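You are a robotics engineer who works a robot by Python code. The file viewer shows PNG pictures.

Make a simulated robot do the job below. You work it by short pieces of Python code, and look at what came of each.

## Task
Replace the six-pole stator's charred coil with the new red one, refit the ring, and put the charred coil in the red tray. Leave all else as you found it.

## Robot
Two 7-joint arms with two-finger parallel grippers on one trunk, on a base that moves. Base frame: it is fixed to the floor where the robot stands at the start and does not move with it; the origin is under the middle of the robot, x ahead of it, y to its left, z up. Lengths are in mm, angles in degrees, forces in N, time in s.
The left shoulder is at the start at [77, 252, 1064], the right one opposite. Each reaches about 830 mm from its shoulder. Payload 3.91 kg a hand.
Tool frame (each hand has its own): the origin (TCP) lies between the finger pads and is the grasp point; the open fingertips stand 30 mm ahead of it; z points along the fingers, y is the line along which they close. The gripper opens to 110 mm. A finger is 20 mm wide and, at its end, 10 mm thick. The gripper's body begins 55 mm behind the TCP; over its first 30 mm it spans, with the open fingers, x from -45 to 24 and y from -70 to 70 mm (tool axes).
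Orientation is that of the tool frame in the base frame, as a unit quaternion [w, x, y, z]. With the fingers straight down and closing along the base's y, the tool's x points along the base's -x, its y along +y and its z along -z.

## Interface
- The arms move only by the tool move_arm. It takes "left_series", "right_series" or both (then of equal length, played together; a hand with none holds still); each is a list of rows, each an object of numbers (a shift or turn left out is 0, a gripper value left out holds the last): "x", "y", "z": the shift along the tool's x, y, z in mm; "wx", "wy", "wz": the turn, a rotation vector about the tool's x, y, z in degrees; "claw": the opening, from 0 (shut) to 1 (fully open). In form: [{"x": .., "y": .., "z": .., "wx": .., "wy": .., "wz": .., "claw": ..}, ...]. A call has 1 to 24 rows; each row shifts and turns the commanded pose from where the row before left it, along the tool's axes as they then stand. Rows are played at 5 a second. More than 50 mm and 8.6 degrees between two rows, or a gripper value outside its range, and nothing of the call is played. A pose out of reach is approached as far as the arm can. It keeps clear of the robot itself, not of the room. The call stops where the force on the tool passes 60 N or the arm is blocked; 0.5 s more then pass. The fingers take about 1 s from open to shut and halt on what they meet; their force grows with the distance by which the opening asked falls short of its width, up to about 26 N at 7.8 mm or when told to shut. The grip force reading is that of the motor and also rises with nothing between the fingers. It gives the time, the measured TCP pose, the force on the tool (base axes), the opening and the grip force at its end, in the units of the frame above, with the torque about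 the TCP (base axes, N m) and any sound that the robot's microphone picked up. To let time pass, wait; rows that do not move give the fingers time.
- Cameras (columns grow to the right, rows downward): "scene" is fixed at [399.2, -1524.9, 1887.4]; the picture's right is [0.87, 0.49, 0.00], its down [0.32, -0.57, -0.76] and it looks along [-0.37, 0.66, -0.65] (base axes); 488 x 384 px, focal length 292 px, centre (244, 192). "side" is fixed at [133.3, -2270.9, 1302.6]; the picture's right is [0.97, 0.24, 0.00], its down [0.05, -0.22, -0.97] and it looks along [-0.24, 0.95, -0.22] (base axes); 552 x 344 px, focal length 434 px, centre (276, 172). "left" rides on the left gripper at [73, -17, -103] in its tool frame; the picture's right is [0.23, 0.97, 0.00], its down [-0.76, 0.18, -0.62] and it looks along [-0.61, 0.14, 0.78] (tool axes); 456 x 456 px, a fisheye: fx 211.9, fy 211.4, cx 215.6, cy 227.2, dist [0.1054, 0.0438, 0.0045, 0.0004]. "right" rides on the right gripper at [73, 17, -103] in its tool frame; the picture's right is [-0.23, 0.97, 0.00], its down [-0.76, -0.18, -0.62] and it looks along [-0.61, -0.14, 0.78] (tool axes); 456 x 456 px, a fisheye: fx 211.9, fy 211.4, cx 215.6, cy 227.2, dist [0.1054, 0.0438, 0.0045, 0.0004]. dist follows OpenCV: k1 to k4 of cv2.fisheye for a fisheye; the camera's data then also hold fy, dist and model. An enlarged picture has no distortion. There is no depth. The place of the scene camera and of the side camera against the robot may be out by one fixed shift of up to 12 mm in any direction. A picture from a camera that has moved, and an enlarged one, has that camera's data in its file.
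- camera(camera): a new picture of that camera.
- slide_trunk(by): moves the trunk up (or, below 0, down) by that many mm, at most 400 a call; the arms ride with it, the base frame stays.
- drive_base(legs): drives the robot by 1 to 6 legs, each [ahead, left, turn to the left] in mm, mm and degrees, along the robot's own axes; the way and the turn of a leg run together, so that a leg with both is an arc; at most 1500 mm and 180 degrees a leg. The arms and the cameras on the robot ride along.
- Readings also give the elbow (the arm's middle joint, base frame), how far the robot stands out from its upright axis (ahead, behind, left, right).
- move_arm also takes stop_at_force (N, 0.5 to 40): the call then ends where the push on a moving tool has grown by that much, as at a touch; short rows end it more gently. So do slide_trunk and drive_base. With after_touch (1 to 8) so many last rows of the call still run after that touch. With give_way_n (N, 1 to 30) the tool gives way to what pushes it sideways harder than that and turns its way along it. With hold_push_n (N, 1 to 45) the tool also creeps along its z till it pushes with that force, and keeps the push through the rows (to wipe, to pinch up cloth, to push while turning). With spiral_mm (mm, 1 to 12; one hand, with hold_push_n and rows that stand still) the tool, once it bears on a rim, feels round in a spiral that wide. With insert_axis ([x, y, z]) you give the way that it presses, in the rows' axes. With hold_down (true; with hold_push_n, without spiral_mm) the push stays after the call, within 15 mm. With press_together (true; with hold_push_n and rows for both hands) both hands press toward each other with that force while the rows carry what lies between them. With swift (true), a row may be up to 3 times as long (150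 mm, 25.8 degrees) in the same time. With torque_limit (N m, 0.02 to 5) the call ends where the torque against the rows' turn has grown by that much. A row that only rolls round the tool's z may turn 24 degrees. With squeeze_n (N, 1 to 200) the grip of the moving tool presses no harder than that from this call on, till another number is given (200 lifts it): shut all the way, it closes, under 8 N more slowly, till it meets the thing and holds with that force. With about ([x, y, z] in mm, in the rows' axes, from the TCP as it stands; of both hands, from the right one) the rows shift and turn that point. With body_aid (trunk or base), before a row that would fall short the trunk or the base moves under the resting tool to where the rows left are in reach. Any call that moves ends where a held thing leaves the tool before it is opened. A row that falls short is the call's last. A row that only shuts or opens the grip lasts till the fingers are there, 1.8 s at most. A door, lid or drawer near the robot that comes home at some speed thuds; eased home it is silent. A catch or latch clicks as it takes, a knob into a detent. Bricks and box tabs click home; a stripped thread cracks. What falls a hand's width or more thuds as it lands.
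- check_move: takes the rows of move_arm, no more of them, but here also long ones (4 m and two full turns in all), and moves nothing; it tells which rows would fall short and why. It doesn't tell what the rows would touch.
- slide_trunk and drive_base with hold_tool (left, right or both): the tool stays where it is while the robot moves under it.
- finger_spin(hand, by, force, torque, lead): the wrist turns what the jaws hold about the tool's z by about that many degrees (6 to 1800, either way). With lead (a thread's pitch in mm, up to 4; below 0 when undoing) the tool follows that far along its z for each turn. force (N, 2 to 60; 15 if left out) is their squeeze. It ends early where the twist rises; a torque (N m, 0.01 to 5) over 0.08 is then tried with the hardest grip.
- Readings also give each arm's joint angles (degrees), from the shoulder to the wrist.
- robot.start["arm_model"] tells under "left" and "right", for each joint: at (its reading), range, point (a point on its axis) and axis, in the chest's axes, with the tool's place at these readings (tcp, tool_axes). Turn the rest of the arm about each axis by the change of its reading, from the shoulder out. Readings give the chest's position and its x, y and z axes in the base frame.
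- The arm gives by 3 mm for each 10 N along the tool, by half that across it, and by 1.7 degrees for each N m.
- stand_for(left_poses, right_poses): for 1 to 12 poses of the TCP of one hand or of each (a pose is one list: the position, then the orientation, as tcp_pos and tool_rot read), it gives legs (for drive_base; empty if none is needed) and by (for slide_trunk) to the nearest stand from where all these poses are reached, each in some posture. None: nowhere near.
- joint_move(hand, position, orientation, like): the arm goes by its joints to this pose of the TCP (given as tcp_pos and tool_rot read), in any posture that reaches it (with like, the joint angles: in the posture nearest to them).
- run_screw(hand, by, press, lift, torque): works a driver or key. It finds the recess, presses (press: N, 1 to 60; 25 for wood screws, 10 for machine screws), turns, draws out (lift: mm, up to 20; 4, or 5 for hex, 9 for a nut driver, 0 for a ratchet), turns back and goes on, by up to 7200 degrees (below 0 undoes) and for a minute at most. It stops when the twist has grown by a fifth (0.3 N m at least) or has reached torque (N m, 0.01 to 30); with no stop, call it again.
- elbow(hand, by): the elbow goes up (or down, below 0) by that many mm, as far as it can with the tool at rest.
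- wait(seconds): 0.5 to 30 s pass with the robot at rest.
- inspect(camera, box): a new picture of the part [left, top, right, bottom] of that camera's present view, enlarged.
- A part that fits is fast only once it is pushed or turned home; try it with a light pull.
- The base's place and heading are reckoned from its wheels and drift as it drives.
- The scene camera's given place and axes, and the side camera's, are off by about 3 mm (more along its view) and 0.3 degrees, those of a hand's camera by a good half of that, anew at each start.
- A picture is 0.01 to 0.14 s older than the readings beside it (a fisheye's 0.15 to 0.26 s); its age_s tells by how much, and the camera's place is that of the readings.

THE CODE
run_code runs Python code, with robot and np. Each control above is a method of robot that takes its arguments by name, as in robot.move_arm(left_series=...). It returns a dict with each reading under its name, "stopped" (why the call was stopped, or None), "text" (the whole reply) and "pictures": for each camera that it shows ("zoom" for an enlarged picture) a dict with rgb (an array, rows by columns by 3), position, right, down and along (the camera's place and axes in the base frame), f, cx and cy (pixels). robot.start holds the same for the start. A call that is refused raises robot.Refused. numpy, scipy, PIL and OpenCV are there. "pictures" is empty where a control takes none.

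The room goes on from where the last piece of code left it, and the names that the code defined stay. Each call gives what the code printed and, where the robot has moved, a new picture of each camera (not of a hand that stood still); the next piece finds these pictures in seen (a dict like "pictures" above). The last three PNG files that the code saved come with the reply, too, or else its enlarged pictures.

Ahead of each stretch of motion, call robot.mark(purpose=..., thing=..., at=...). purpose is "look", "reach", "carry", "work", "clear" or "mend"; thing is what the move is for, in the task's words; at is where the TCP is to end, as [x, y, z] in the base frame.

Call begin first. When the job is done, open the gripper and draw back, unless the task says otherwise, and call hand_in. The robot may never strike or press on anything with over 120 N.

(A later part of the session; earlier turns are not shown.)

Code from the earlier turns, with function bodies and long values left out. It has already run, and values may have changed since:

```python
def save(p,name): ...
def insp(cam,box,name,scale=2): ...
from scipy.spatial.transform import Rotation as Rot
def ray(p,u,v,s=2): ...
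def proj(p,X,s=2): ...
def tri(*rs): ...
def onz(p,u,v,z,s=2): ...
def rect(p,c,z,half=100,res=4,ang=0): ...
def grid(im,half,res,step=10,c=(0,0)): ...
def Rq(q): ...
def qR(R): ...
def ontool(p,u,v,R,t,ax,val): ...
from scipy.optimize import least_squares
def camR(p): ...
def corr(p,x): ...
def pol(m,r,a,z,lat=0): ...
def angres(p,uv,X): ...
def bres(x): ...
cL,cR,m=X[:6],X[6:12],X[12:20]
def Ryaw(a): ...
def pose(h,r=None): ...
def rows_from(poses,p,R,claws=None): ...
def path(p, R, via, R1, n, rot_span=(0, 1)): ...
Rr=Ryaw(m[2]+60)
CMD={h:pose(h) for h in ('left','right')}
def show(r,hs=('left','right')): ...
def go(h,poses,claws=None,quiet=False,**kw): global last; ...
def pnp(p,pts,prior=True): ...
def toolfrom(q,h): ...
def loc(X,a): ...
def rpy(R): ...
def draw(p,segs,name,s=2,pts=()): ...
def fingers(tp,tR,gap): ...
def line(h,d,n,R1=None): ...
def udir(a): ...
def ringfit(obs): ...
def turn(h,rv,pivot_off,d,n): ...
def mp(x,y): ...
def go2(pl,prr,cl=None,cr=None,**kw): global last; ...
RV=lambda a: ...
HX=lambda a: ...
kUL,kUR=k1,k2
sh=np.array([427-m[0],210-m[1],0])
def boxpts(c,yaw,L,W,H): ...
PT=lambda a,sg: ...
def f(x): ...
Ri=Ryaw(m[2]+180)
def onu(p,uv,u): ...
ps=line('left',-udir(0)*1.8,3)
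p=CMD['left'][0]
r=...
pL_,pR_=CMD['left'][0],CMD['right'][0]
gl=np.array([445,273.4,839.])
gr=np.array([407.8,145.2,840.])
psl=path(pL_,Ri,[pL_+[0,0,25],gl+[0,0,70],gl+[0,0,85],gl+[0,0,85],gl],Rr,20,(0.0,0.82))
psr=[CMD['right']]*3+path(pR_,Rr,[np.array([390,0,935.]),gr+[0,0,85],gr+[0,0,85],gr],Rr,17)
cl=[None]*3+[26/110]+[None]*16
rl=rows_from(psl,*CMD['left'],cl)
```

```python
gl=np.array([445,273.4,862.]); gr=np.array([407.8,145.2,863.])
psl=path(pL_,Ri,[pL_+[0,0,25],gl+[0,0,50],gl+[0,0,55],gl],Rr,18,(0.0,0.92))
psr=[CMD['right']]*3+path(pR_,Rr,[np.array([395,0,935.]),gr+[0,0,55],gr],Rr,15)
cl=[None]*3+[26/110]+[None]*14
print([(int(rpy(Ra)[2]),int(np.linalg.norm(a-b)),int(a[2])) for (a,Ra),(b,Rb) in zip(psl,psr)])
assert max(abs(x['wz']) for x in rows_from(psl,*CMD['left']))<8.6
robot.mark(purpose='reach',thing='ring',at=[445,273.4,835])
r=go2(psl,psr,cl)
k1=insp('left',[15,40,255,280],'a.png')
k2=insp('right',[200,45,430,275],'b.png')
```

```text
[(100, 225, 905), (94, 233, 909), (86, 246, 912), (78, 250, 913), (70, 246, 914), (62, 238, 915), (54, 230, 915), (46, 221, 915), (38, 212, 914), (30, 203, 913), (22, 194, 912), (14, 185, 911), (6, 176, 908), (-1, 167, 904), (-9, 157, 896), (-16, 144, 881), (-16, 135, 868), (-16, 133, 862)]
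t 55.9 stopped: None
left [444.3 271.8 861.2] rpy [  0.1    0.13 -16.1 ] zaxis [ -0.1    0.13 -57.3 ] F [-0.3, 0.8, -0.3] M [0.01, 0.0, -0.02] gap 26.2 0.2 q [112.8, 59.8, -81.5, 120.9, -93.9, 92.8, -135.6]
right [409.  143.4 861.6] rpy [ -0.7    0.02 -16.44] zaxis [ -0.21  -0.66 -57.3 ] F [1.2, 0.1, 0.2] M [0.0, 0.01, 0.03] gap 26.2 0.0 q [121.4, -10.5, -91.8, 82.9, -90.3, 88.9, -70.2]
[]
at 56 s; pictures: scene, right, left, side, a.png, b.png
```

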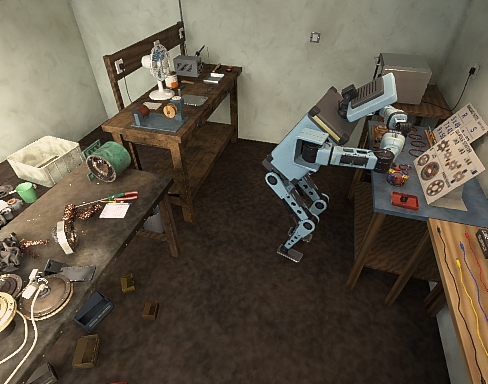

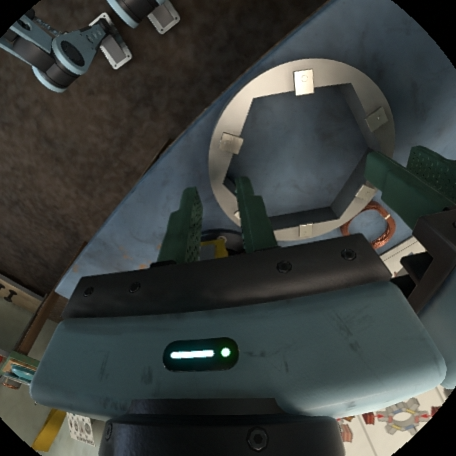

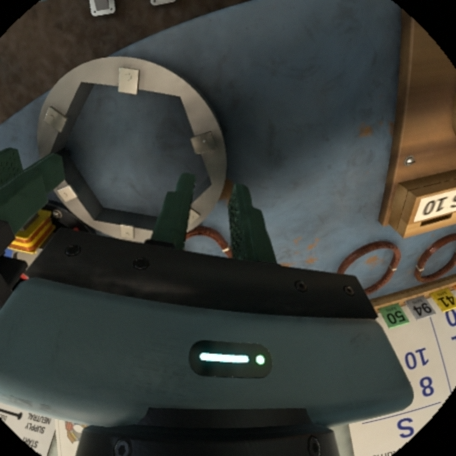

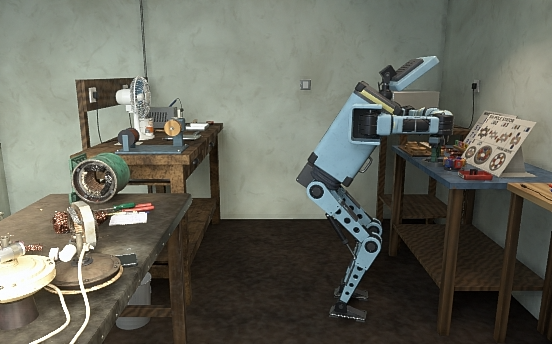

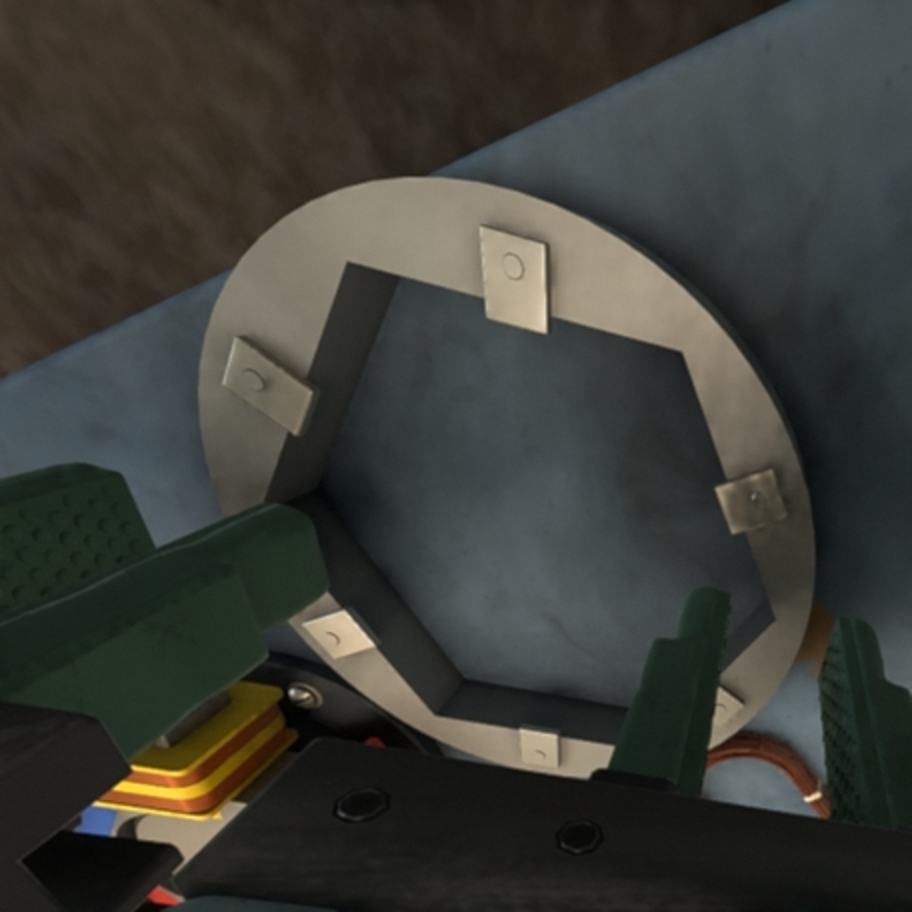

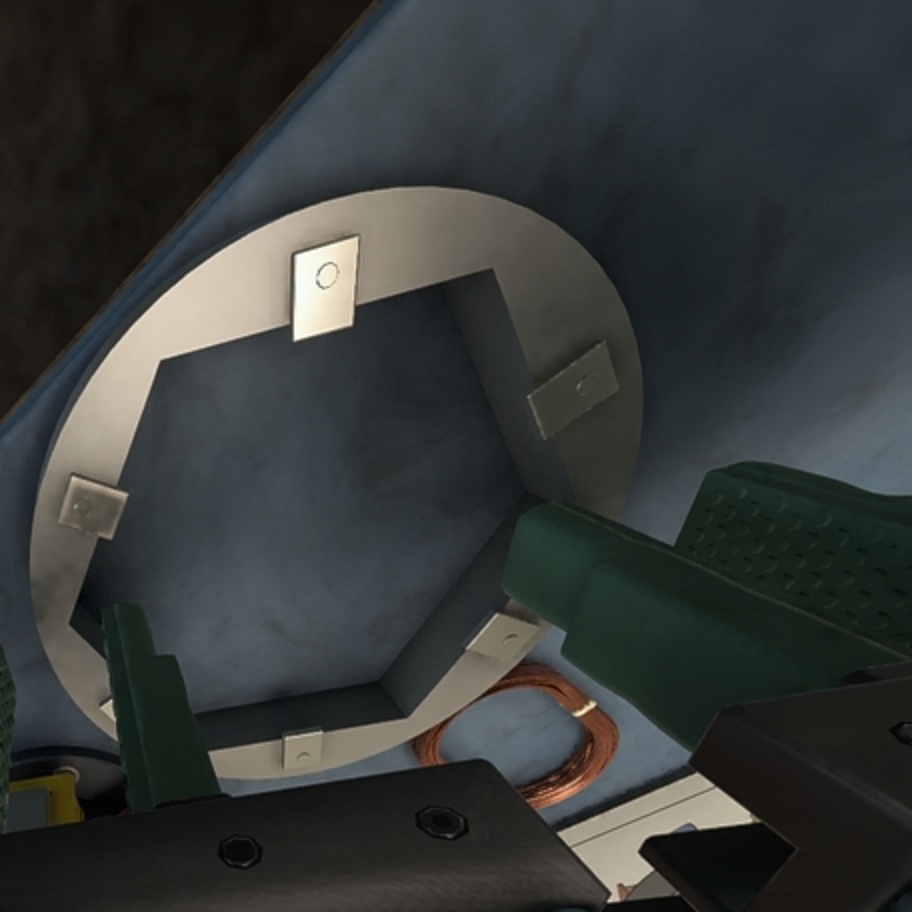

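```python
def rel(pic,h,pts,a):
    x=pnp(pic,pts); q=corr(pic,x); tp,tR=toolfrom(q,h); t=loc(tp+tR[:,2]*22,a); print(h,'pad centre',t,rpy(tR)); return t,q
tl,_=rel(k1,'left',[((513,265),RV(-120)),((759,499),RV(180)),((540,752),RV(60)),((334,637),RV(0)),((253,380),RV(-60)),((347,262),HX(-90)),((682,352),HX(-150)),((776,620),HX(150)),((435,715),HX(30))],150)
tr,_=rel(k2,'right',[((327,275),RV(-120)),((587,384),RV(180)),((511,639),RV(120)),((304,756),RV(60)),((84,507),RV(-60)),((161,360),HX(-90)),((494,268),HX(-150)),((409,718),HX(90)),((68,624),HX(-30))],-30)
print('earlier grips')
tl0,_=rel(kUL,'left',[((474,256),RV(-120)),((764,516),RV(180)),((307,657),RV(0)),((188,386),RV(-60)),((285,250),HX(-90)),((675,354),HX(-150)),((781,640),HX(150))],150)
tr0,_=rel(kUR,'right',[((384,289),RV(-120)),((690,420),RV(180)),((571,706),RV(120)),((80,560),RV(-60)),((174,390),HX(-90)),((585,281),HX(-150)),((64,688),HX(-30))],-30)
```

```text
pnp [-110.53   85.1    31.14   -0.32   -0.28    0.01] rms 0.9225315495674828
left pad centre [65.14  1.1  20.31] [  0.26  -0.32 -16.53]
pnp [-67.61 117.12  53.71  -0.22  -0.16   0.26] rms 0.8232028097250835
right pad centre [68.77  0.12 21.37] [ -0.38  -0.42 -16.82]
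earlier grips
pnp [  3.59 -26.9   36.64  -0.14  -0.47   0.23] rms 0.6721875933389189
left pad centre [66.33  0.45 -9.17] [  0.11   0.03 -16.39]
pnp [ -2.1  -29.39  30.14  -0.26  -0.12   0.42] rms 0.4656687638688354
right pad centre [66.4  -0.95 -8.6 ] [  0.31  -0.55 -16.55]
at 56 s; pictures: none, as the robot has not moved
```

```python
Q=Rot.from_rotvec(np.radians([-0.55,0.1,-0.2])).as_matrix()
pR_=CMD['right'][0]; CMD['right']=(pR_,Q@Rr)
dl=udir(150)*1.2+udir(60)*0.65; dr=-udir(-30)*2.35-udir(60)*0.85+((Q@Rr)[:,2]-Rr[:,2])*22
pL_=CMD['left'][0]
psl=[(pL_+dl+[0,0,-28.3*f],Rr) for f in (.2,.55,.85,1,1,1,1)]
psr=[(pR_+dr+[0,0,-29.4*f],Rr) for f in (.2,.55,.85,1,1,1,1)]
c=[None]*4+[0,None,None]
r=go2(psl,psr,c,c)
k1=insp('left',[0,40,255,295],'a.png')
k2=insp('right',[200,45,430,275],'b.png')
```

```text
t 58.0 stopped: None
left [444.7 272.  832.2] rpy [  0.23   0.03 -15.98] zaxis [  0.03   0.23 -57.3 ] F [1.0, 3.0, -0.6] M [0.04, 0.0, 0.02] gap 14.3 25.8 q [109.6, 59.8, -83.0, 120.2, -97.5, 90.0, -136.0]
right [408.4 145.8 831. ] rpy [ -0.11  -0.02 -16.55] zaxis [ -0.02  -0.11 -57.3 ] F [-0.4, -3.4, 0.4] M [-0.03, 0.06, -0.09] gap 14.8 26.3 q [118.7, -10.5, -94.2, 82.8, -92.8, 86.1, -69.9]
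['left_mean force: [0.75, 2.58, -0.19]', 'right_mean force: [-0.74, -3.26, 0.49]']
at 58 s; pictures: scene, right, left, side, a.png, b.png
```

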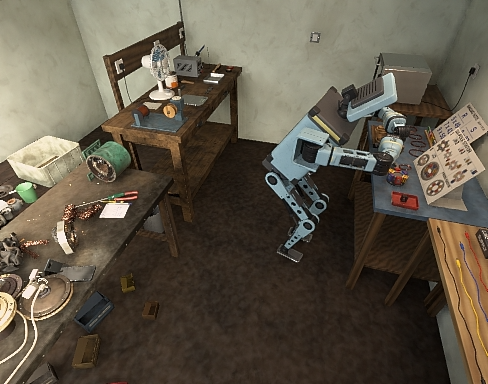

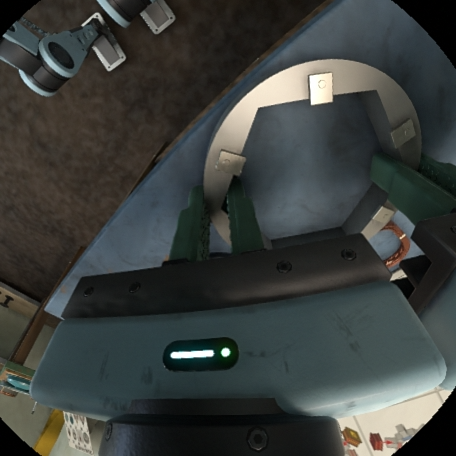

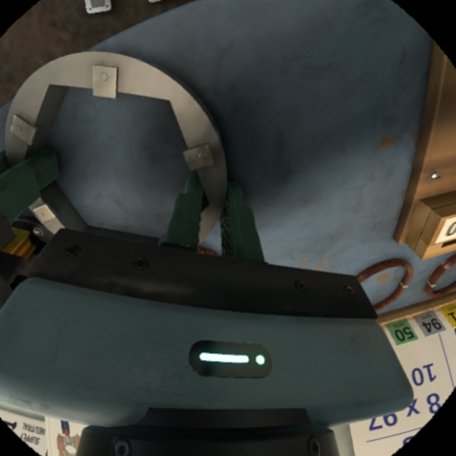

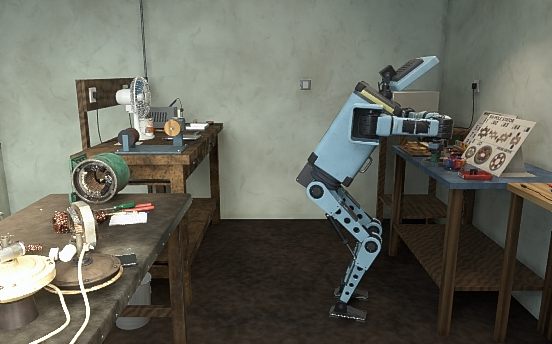

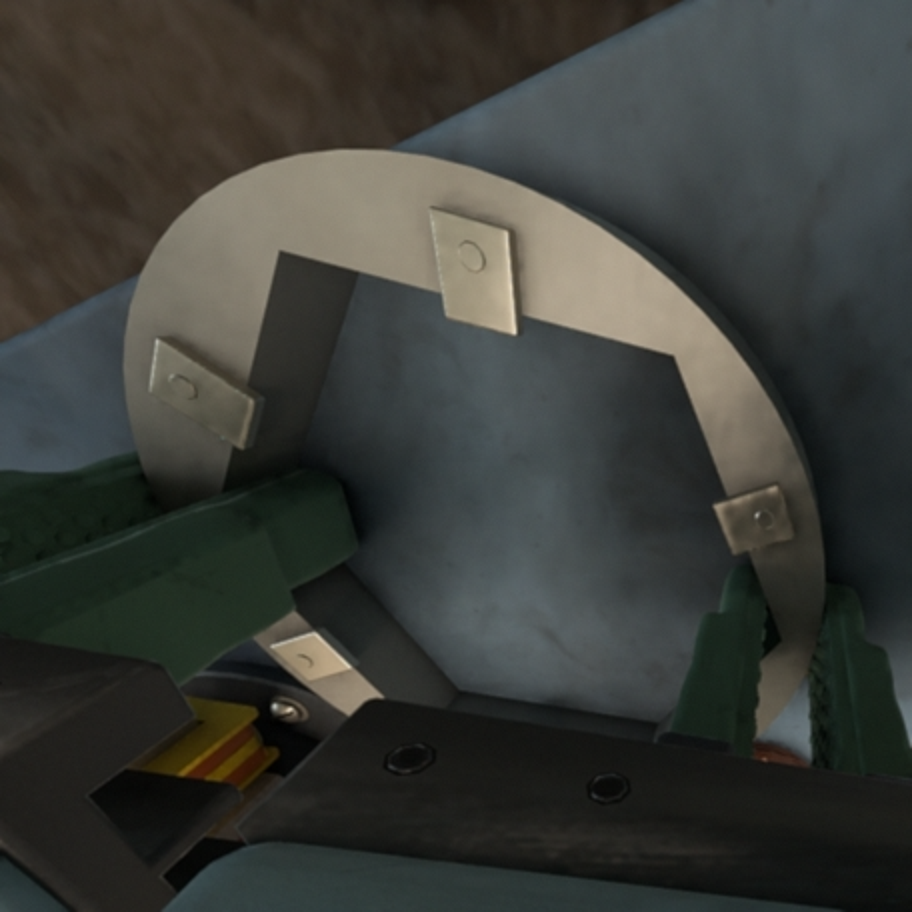

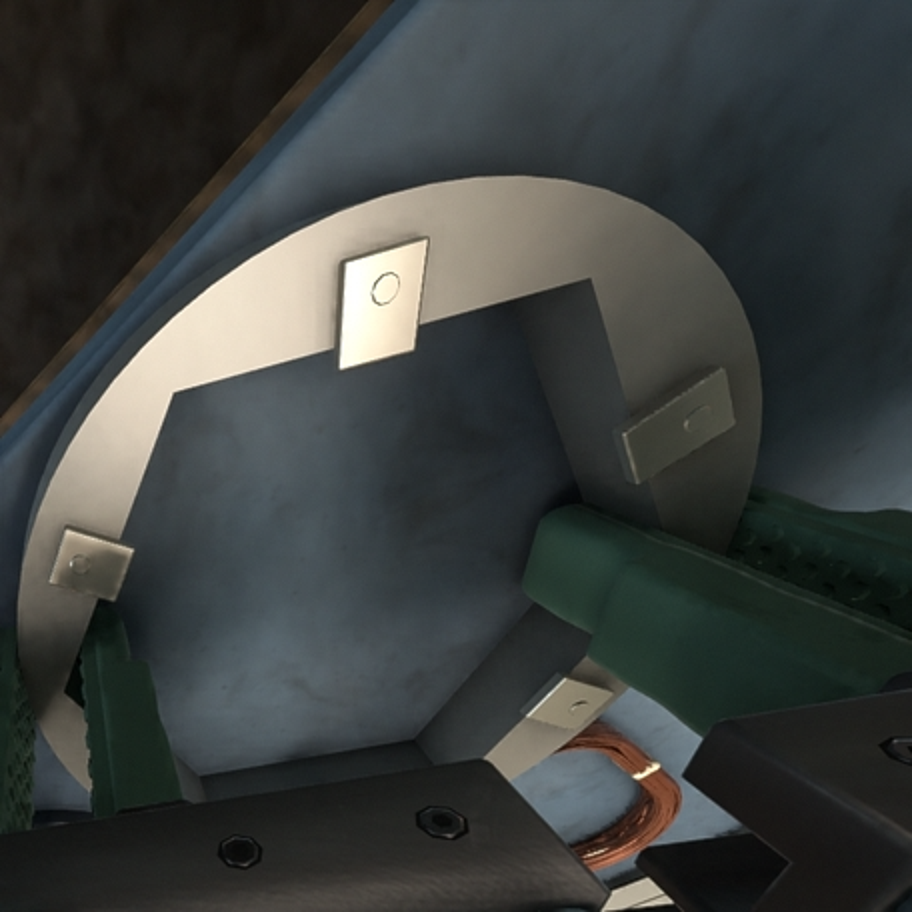

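```python
tl1,_=rel(k1,'left',[((471,256),RV(-120)),((763,518),RV(180)),((304,660),RV(0)),((182,387),RV(-60)),((279,250),HX(-90)),((674,356),HX(-150)),((780,643),HX(150))],150)
tr1,_=rel(k2,'right',[((385,288),RV(-120)),((697,419),RV(180)),((576,709),RV(120)),((79,565),RV(-60)),((174,393),HX(-90)),((591,278),HX(-150)),((64,694),HX(-30))],-30)
back=-sh+np.array([-0.6,3.0,0])
robot.mark(purpose='carry',thing='ring',at=list(CMD['left'][0]+back+[0,0,30]))
PS={}
for h,sg in (('left',1),('right',-1)):
    p=CMD[h][0]; e=p+back+[0,0,66]+udir(150)*0.4*sg
    PS[h]=path(p,Rr,[p+[0,0,90],p+[0,0,90],p+[0,0,90],e+[0,0,22],e],Rr,15)
print([(int(np.linalg.norm((a-CMD['left'][0])[:2])),int((a-CMD['left'][0])[2])) for a,_ in PS['left']])
r=go2(PS['left']+[PS['left'][-1]]*2,PS['right']+[PS['right'][-1]]*2)
k1=insp('left',[15,40,235,260],'a.png')
k2=insp('right',[200,45,430,275],'b.png')
k3=insp('side',[435,140,480,175],'c.png')
```

```text
pnp [-110.75   85.56   31.1    -0.05   -0.26    0.15] rms 0.8649125662940297
left pad centre [ 66.41   0.59 -10.21] [  0.17  -0.06 -16.33]
pnp [-65.46 114.3   53.75  -0.33   0.26   0.48] rms 0.8114876907090508
right pad centre [ 66.18  -1.13 -10.84] [  0.6   -0.52 -16.88]
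[(0, 6), (0, 19), (0, 36), (0, 52), (2, 68), (10, 81), (26, 86), (42, 86), (59, 86), (75, 84), (91, 82), (108, 80), (123, 76), (135, 71), (139, 66)]
t 61.5 stopped: None
left [523.6 157.7 898.6] rpy [  0.45   0.06 -16.1 ] zaxis [  0.06   0.45 -57.3 ] F [-0.5, 1.6, -7.6] M [0.19, 0.02, 0.01] gap 14.3 26.2 q [119.1, 35.1, -81.1, 100.0, -91.6, 97.7, -131.5]
right [487.2  30.3 895.6] rpy [  0.36  -0.06 -16.55] zaxis [  0.16   0.32 -57.3 ] F [-1.0, -2.7, -1.4] M [0.12, -0.14, -0.08] gap 14.7 25.5 q [123.8, 8.2, -87.6, 89.5, -88.7, 92.3, -82.0]
['left_mean force: [0.21, 2.15, -7.91]', 'right_mean force: [0.14, -2.45, -2.27]']
at 62 s; pictures: scene, right, left, side, a.png, b.png, c.png
```

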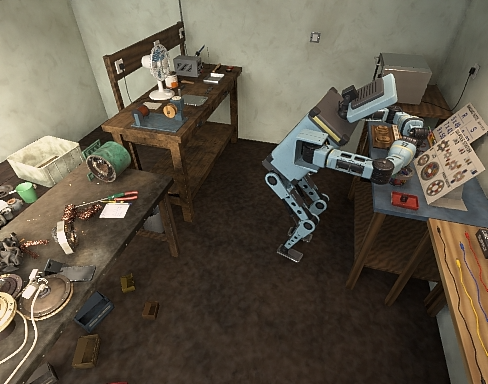

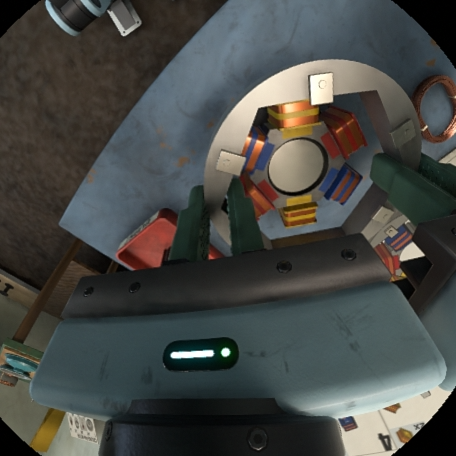

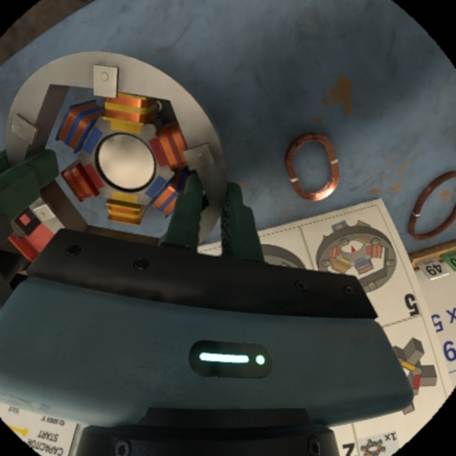

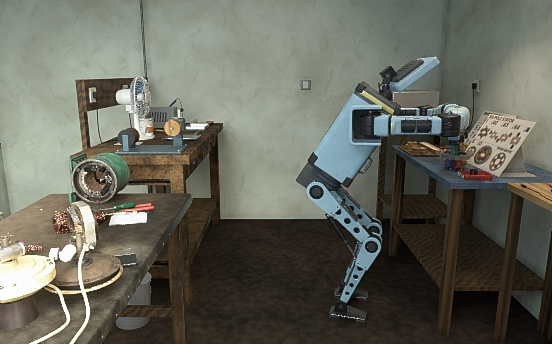

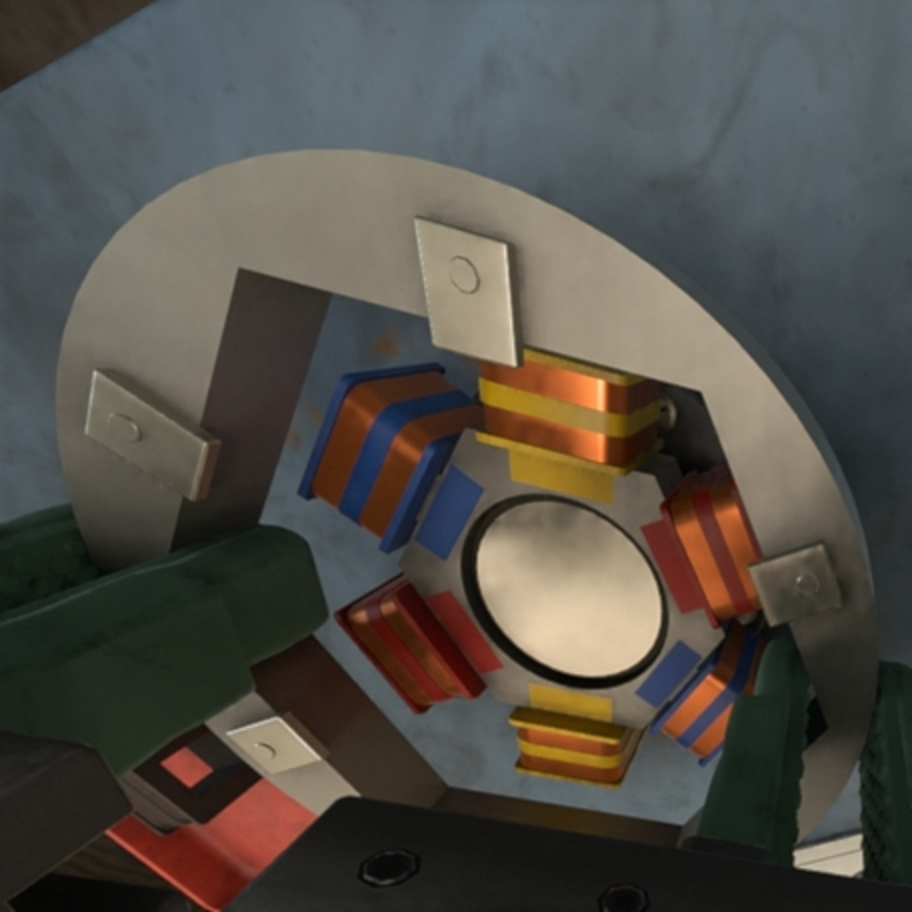

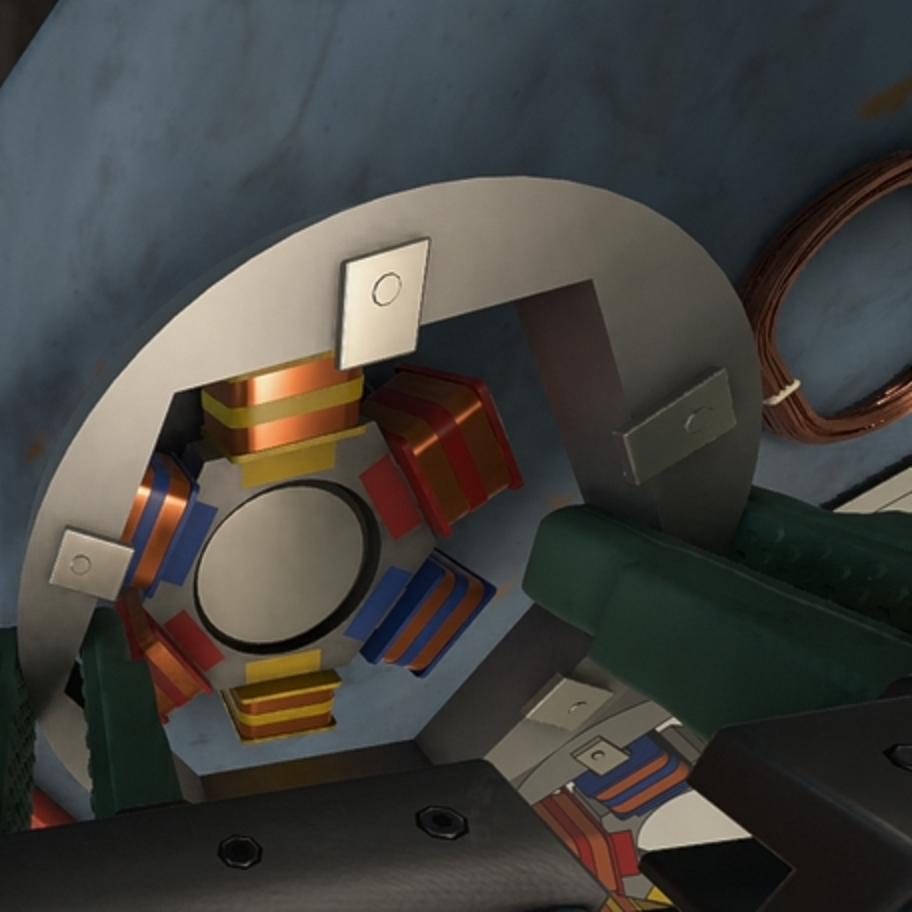

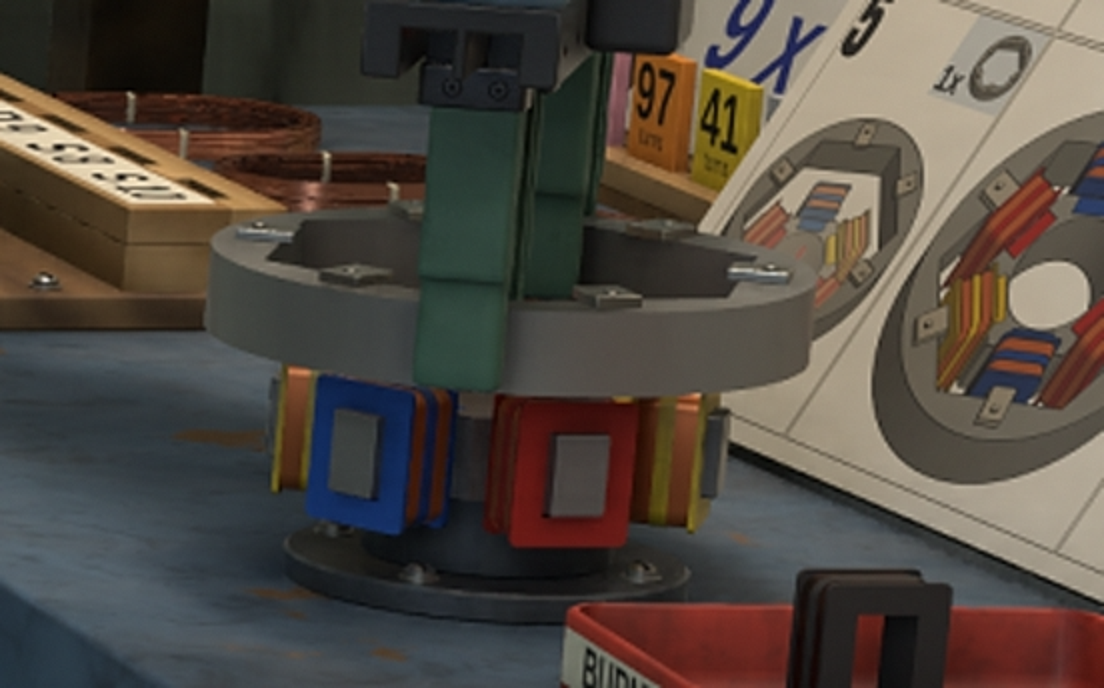

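```python
def starfit(views):
    c0=np.array([m[0],m[1],m[3]])
    def f(x):
        Rm=Rot.from_rotvec(np.radians(x[3:6])).as_matrix(); out=[]
        for i,(pic,ringpts,starpts) in enumerate(views):
            q=corr(pic,x[8+6*i:14+6*i])
            for uv,Xp in ringpts: out+=list(proj(q,Xp)[0]-np.array(uv))
            for uv,a,sg in starpts: out+=list(proj(q,c0+x[:3]+Rm@(pol(m,x[6],a,m[3],sg*x[7])-c0))[0]-np.array(uv))
        return out+[(x[6]-25.9)*5,(x[7]-10.75)*5]
    x0=np.r_[0,0,-35,0,0,0,25.9,10.75,np.concatenate([camR(v[0]).T@np.array([0,0,-35.]) for v in views])]
    s=least_squares(f,x0); sd=np.sqrt(np.diag(np.linalg.inv(s.jac.T@s.jac)))
    print('star in ring frame',s.x[:8],'sd',sd[:8],'rms',np.sqrt(np.mean(s.fun**2)))
    qs=[corr(v[0],s.x[8+6*i:14+6*i]) for i,v in enumerate(views)]
    return s.x,qs
ringL=[((463,274),RV(-120)),((807,584),RV(180)),((263,751),RV(0)),((123,427),RV(-60)),((239,267),HX(-90)),((700,391),HX(-150)),((828,727),HX(150))]
ringR=[((386,289),RV(-120)),((697,421),RV(180)),((576,709),RV(120)),((80,565),RV(-60)),((174,393),HX(-90)),((592,279),HX(-150)),((64,694),HX(-30))]
sL=[((510,480),-120,1),((614,504),-120,-1),((640,527),180,1),((683,614),180,-1),((678,641),120,1),((636,692),120,-1),((611,699),60,1),((529,684),60,-1),((502,667),0,1),((451,591),0,-1),((446,561),-60,1),((485,488),-60,-1)]
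sR=[((244,486),-120,1),((333,467),-120,-1),((359,476),180,1),((393,540),180,-1),((390,567),120,1),((345,633),120,-1),((319,650),60,1),((245,663),60,-1),((224,659),0,1),((184,610),0,-1),((180,586),-60,1),((217,508),-60,-1)]
xs,qs=starfit([(k1,ringL,sL),(k2,ringR,sR)])
def instar(xs,X):
    c0=np.array([m[0],m[1],m[3]]); Rm=Rot.from_rotvec(np.radians(xs[3:6])).as_matrix()
    return c0+Rm.T@(X-c0-xs[:3])
def report(xs,qs):
    c0=np.array([m[0],m[1],m[3]])
    print('ring bottom centre over star',instar(xs,c0-[0,0,20.3])-c0)
    for q,h,a in zip(qs,('left','right'),(150,-30)):
        tp,tR=toolfrom(q,h); print(h,'tip in star',loc(instar(xs,tp+tR[:,2]*30),a),'corner',loc(instar(xs,pol(m,m[4],a,m[3]-20.3)),a))
report(xs,qs)
def qstar(xs,q):
    Rm=Rot.from_rotvec(np.radians(xs[3:6])).as_matrix(); o=dict(q); o['position']=instar(xs,q['position'])
    for k in ('right','down','along'): o[k]=Rm.T@q[k]
    return o
grid(rect(qstar(xs,qs[0]),m[:2],m[3]+7.5,60,8,m[2]+60),60,8,5).save('a.png')
grid(rect(qstar(xs,qs[1]),m[:2],m[3]+7.5,60,8,m[2]+60),60,8,5).save('b.png')
```

```text
Traceback (most recent call last):
  File "code54", line 20, in <module>
    xs,qs=starfit([(k1,ringL,sL),(k2,ringR,sR)])
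          ~~~~~~~^^^^^^^^^^^^^^^^^^^^^^^^^^^^^^^
  File "code54", line 12, in starfit
    s=least_squares(f,x0); sd=np.sqrt(np.diag(np.linalg.inv(s.jac.T@s.jac)))
  File "code54", line 7, in f
    q=corr(pic,x[8+6*i:14+6*i])
  File "code11", line 5, in corr
    q=dict(p); M=camR(p); q['position']=p['position']+M@x[:3]
                                                      ~^~~~~~
ValueError: matmul: Input operand 1 has a mismatch in its core dimension 0, with gufunc signature (n?,k),(k,m?)->(n?,m?) (size 0 is different from 3)
at 62 s; pictures: none, as the robot has not moved
```

```python
def starfit(views):
    c0=np.array([m[0],m[1],m[3]])
    def f(x):
        Rm=Rot.from_rotvec(np.radians(x[3:6])).as_matrix(); out=[]
        for i,(pic,ringpts,starpts) in enumerate(views):
            q=corr(pic,x[8+6*i:14+6*i])
            for uv,Xp in ringpts: out+=list(proj(q,Xp)[0]-np.array(uv))
            for uv,a,sg in starpts: out+=list(proj(q,c0+x[:3]+Rm@(pol(m,x[6],a,m[3],sg*x[7])-c0))[0]-np.array(uv))
        return out+[(x[6]-25.9)*5,(x[7]-10.75)*5]
    x0=np.r_[0,0,-35,0,0,0,25.9,10.75,np.concatenate([np.r_[camR(v[0]).T@np.array([0,0,-35.]),0,0,0] for v in views])]
    s=least_squares(f,x0); sd=np.sqrt(np.diag(np.linalg.inv(s.jac.T@s.jac)))
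    print('star in ring frame',s.x[:8],'sd',sd[:8],'rms',np.sqrt(np.mean(s.fun**2)))
    qs=[corr(v[0],s.x[8+6*i:14+6*i]) for i,v in enumerate(views)]
    return s.x,qs
xs,qs=starfit([(k1,ringL,sL),(k2,ringR,sR)])
def instar(xs,X):
    c0=np.array([m[0],m[1],m[3]]); Rm=Rot.from_rotvec(np.radians(xs[3:6])).as_matrix()
    return c0+Rm.T@(X-c0-xs[:3])
def report(xs,qs):
    c0=np.array([m[0],m[1],m[3]])
    print('ring bottom centre over star',instar(xs,c0-[0,0,20.3])-c0)
    for q,h,a in zip(qs,('left','right'),(150,-30)):
        tp,tR=toolfrom(q,h); print(h,'tip in star',loc(instar(xs,tp+tR[:,2]*30),a),'corner',loc(instar(xs,pol(m,m[4],a,m[3]-20.3)),a))
report(xs,qs)
def qstar(xs,q):
    Rm=Rot.from_rotvec(np.radians(xs[3:6])).as_matrix(); o=dict(q); o['position']=instar(xs,q['position'])
    for k in ('right','down','along'): o[k]=Rm.T@q[k]
    return o
grid(rect(qstar(xs,qs[0]),m[:2],m[3]+7.5,60,8,m[2]+60),60,8,5).save('a.png')
grid(rect(qstar(xs,qs[1]),m[:2],m[3]+7.5,60,8,m[2]+60),60,8,5).save('b.png')
```

```text
star in ring frame [ -0.49  -1.94 -34.57  -0.38  -0.09  -0.63  25.92  10.72] sd [0.19 0.12 0.28 0.35 0.36 0.13 0.08 0.06] rms 0.8613324247086759
ring bottom centre over star [ 0.49  1.85 14.29]
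left tip in star [68.4   1.39 17.28] corner [66.78  0.76 14.67]
right tip in star [64.26 -0.37 15.51] corner [62.95  0.66 13.91]
at 62 s; pictures: a.png, b.png
```

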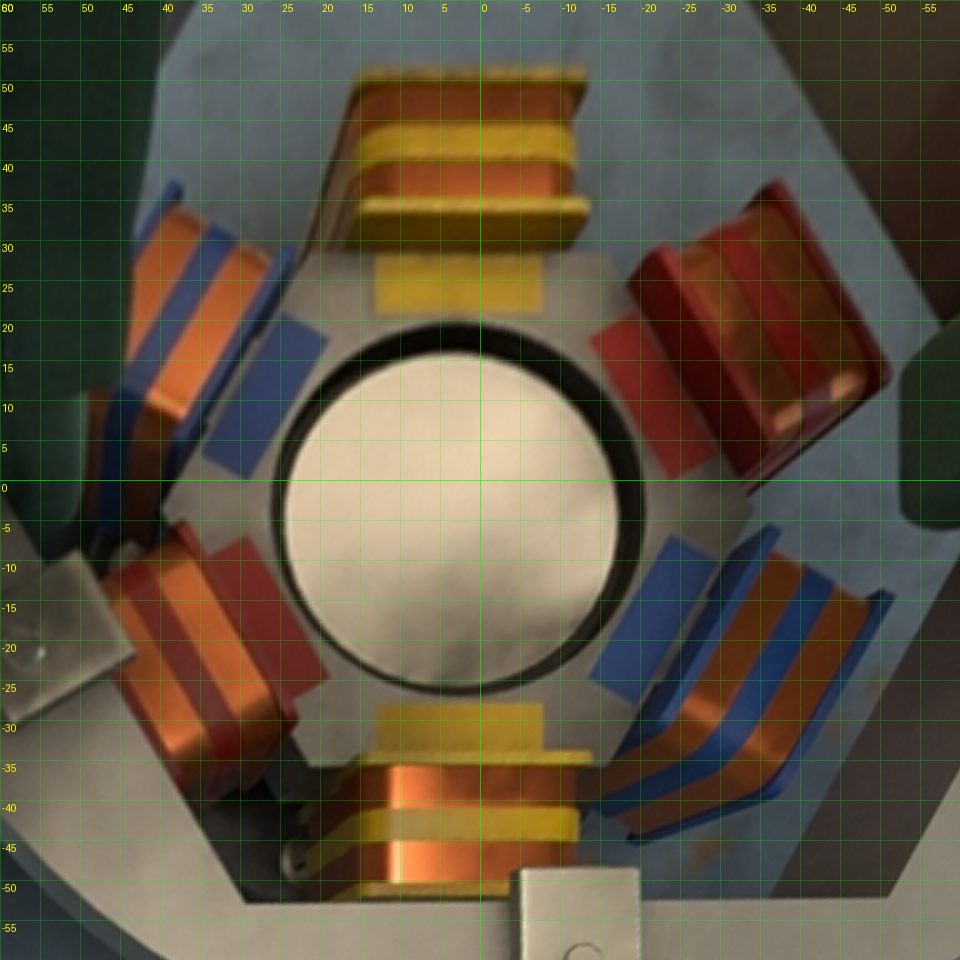

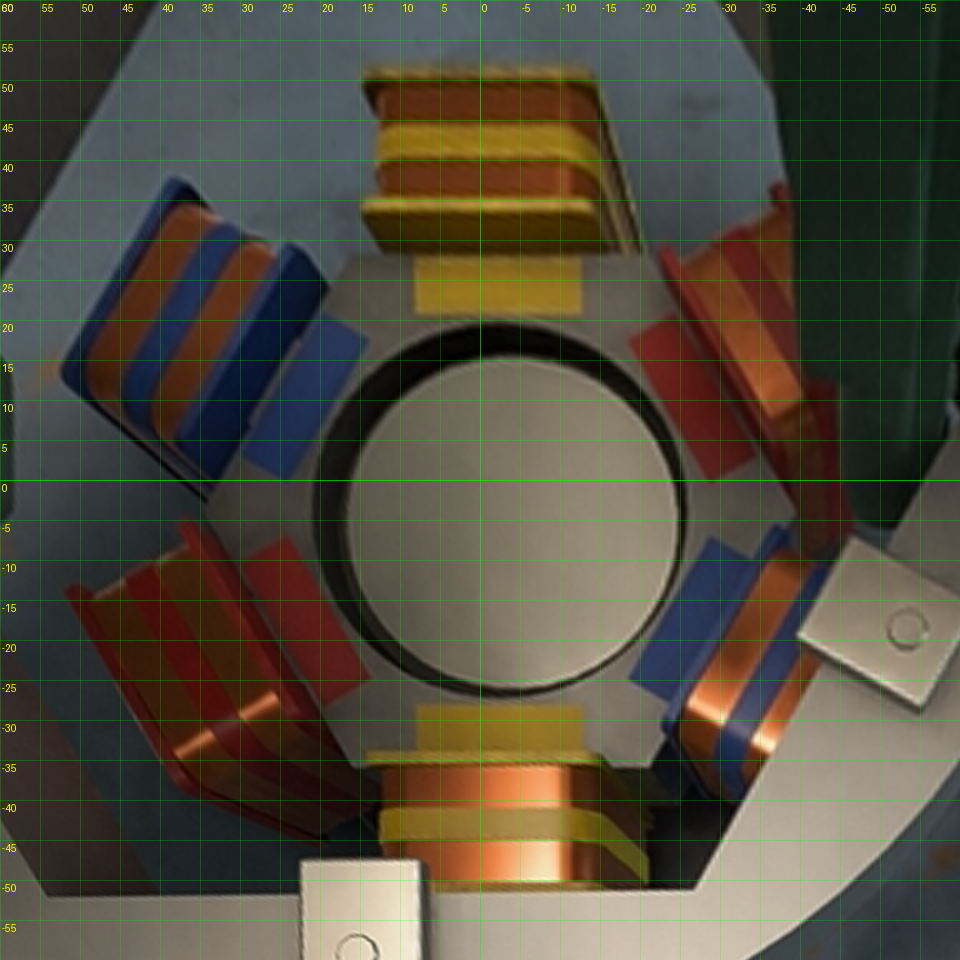

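```python
def both(dxy,yaw,dz,fr,dzr=0,spread=0,frxy=None):
    c=(CMD['left'][0]+CMD['right'][0])/2; out={}
    frxy=frxy or fr
    for h,sg in (('left',1),('right',-1)):
        p,R=CMD[h]; out[h]=[]
        for f,g in zip(fr,frxy):
            Q=Rot.from_euler('z',yaw*g,degrees=True).as_matrix()
            out[h].append((c+Q@(p-c)+np.array([dxy[0]*g,dxy[1]*g,dz*f-sg*dzr/2*g])+udir(150)*spread*sg*g,Q@R))
    return out['left'],out['right']
r=go2(*both((-0.45,-1.85),-0.65,-6.5,[.35,.7,1,1],dzr=2.0,spread=0.3))
k1=insp('left',[15,40,235,260],'a.png')
k2=insp('right',[200,45,430,275],'b.png')
```

```text
t 62.4 stopped: None
left [524.8 155.5 890.8] rpy [  0.19   0.26 -16.68] zaxis [ -0.19   0.26 -57.3 ] F [-0.2, 1.8, -5.4] M [0.0, 0.01, 0.0] gap 14.3 25.9 q [118.4, 34.9, -81.4, 99.8, -92.1, 97.1, -132.0]
right [486.7  28.9 889.6] rpy [  0.11   0.02 -17.14] zaxis [  0.02   0.11 -57.3 ] F [0.8, -2.0, -5.3] M [0.08, -0.04, -0.13] gap 14.7 26.1 q [123.3, 8.5, -88.0, 89.9, -89.1, 92.0, -81.4]
[]
at 62 s; pictures: scene, right, left, side, a.png, b.png
```

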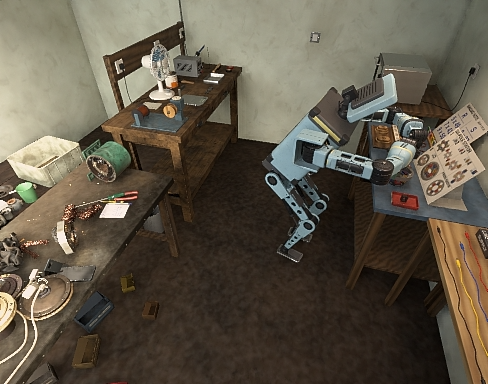

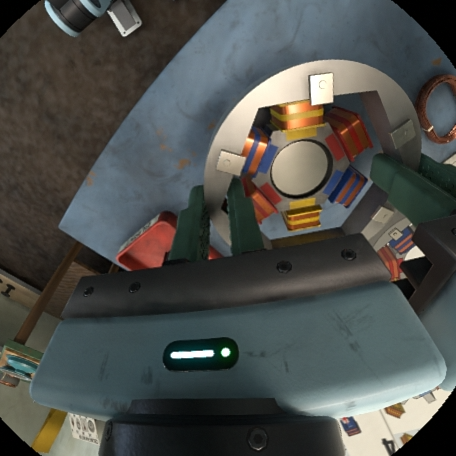

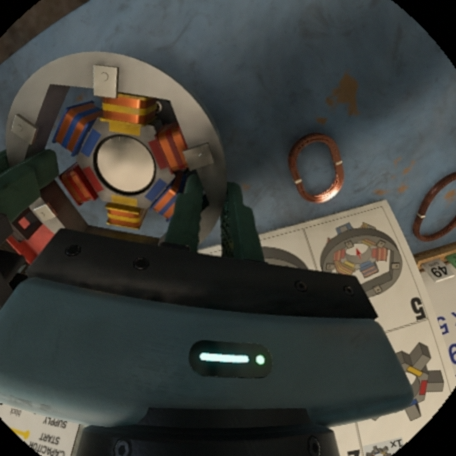

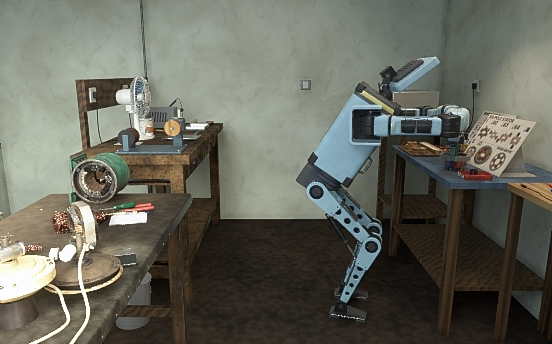

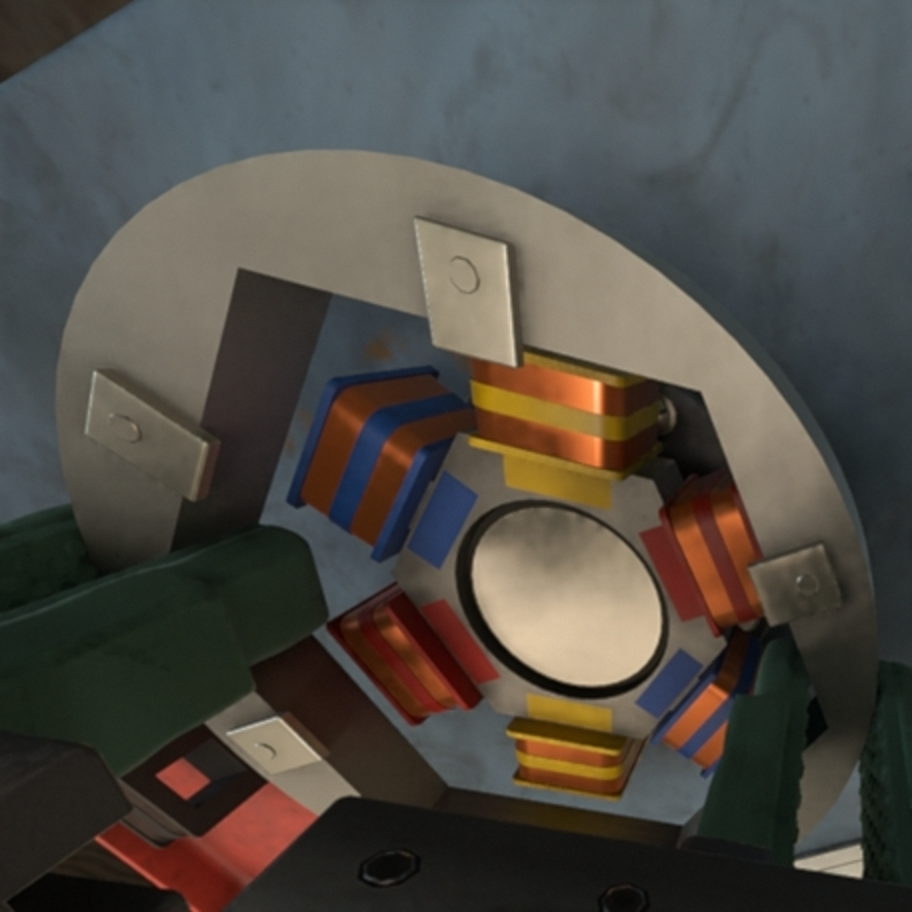

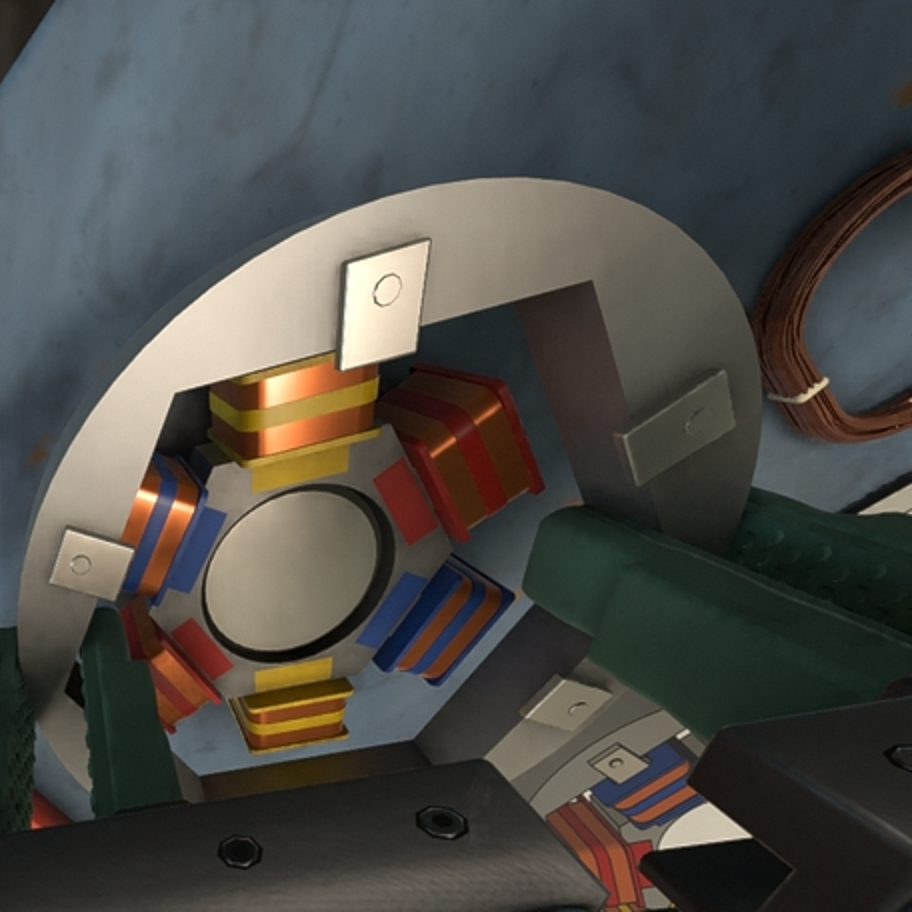

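```python
ringR=[((387,289),RV(-120)),((697,422),RV(180)),((576,710),RV(120)),((80,565),RV(-60)),((174,393),HX(-90)),((593,280),HX(-150)),((64,694),HX(-30))]
sL=[((505,486),-120,1),((612,510),-120,-1),((639,533),180,1),((683,622),180,-1),((679,649),120,1),((636,702),120,-1),((610,710),60,1),((526,694),60,-1),((499,677),0,1),((444,599),0,-1),((440,569),-60,1),((478,494),-60,-1)]
sR=[((253,492),-120,1),((347,472),-120,-1),((373,481),180,1),((409,547),180,-1),((406,573),120,1),((358,642),120,-1),((332,658),60,1),((255,672),60,-1),((234,668),0,1),((192,618),0,-1),((188,593),-60,1),((225,514),-60,-1)]
xs,qs=starfit([(k1,ringL,sL),(k2,ringR,sR)]); report(xs,qs)
```

```text
star in ring frame [ -0.25  -0.79 -29.26   0.03  -0.57  -0.13  25.93  10.79] sd [0.17 0.1  0.25 0.33 0.34 0.13 0.08 0.05] rms 0.83190995969498
ring bottom centre over star [0.34 0.8  8.96]
left tip in star [67.42  0.64 11.53] corner [65.74  0.05  8.74]
right tip in star [65.28 -0.79 10.74] corner [64.01  0.25  9.17]
at 62 s; pictures: none, as the robot has not moved
```

```python
robot.mark(purpose='work',thing='ring',at=list(CMD['left'][0]+[0,0,-30]))
zs=np.array([1,2.5,4.5,6.5,8.5,10.5,13,17,21,25,28,30,31.5,31.5,31.5])
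r=go2(*both((-0.2,-0.8),-0.1,-1,list(zs),frxy=[1]*len(zs)),stop_at_force=9)
k1=insp('left',[15,40,235,260],'a.png')
k2=insp('right',[200,45,430,275],'b.png')
k3=insp('side',[435,140,480,175],'c.png')
```

```text
t 65.9 stopped: stopped in row 15 (left hand): the force on the tool changed by as much as was asked; the commanded pose now lies on the row's line, as far along as the tool got
left [525.  155.5 862.5] rpy [  0.1    0.13 -16.8 ] zaxis [ -0.1    0.13 -57.3 ] F [-0.6, 0.6, -5.5] M [-0.02, 0.0, 0.01] gap 14.3 25.5 q [116.1, 35.0, -83.7, 99.8, -94.4, 93.7, -132.4]
right [486.5  27.4 861.9] rpy [ -0.1   -0.13 -17.14] zaxis [  0.1   -0.13 -57.3 ] F [-0.8, 0.1, -0.1] M [0.03, -0.02, -0.06] gap 14.7 26.1 q [121.3, 8.5, -90.9, 90.0, -91.0, 89.0, -81.3]
['left_mean force: [-1.37, 0.16, 1.68]', 'right_mean force: [2.82, 0.34, -1.17]']
at 66 s; pictures: scene, right, left, side, a.png, b.png, c.png
```

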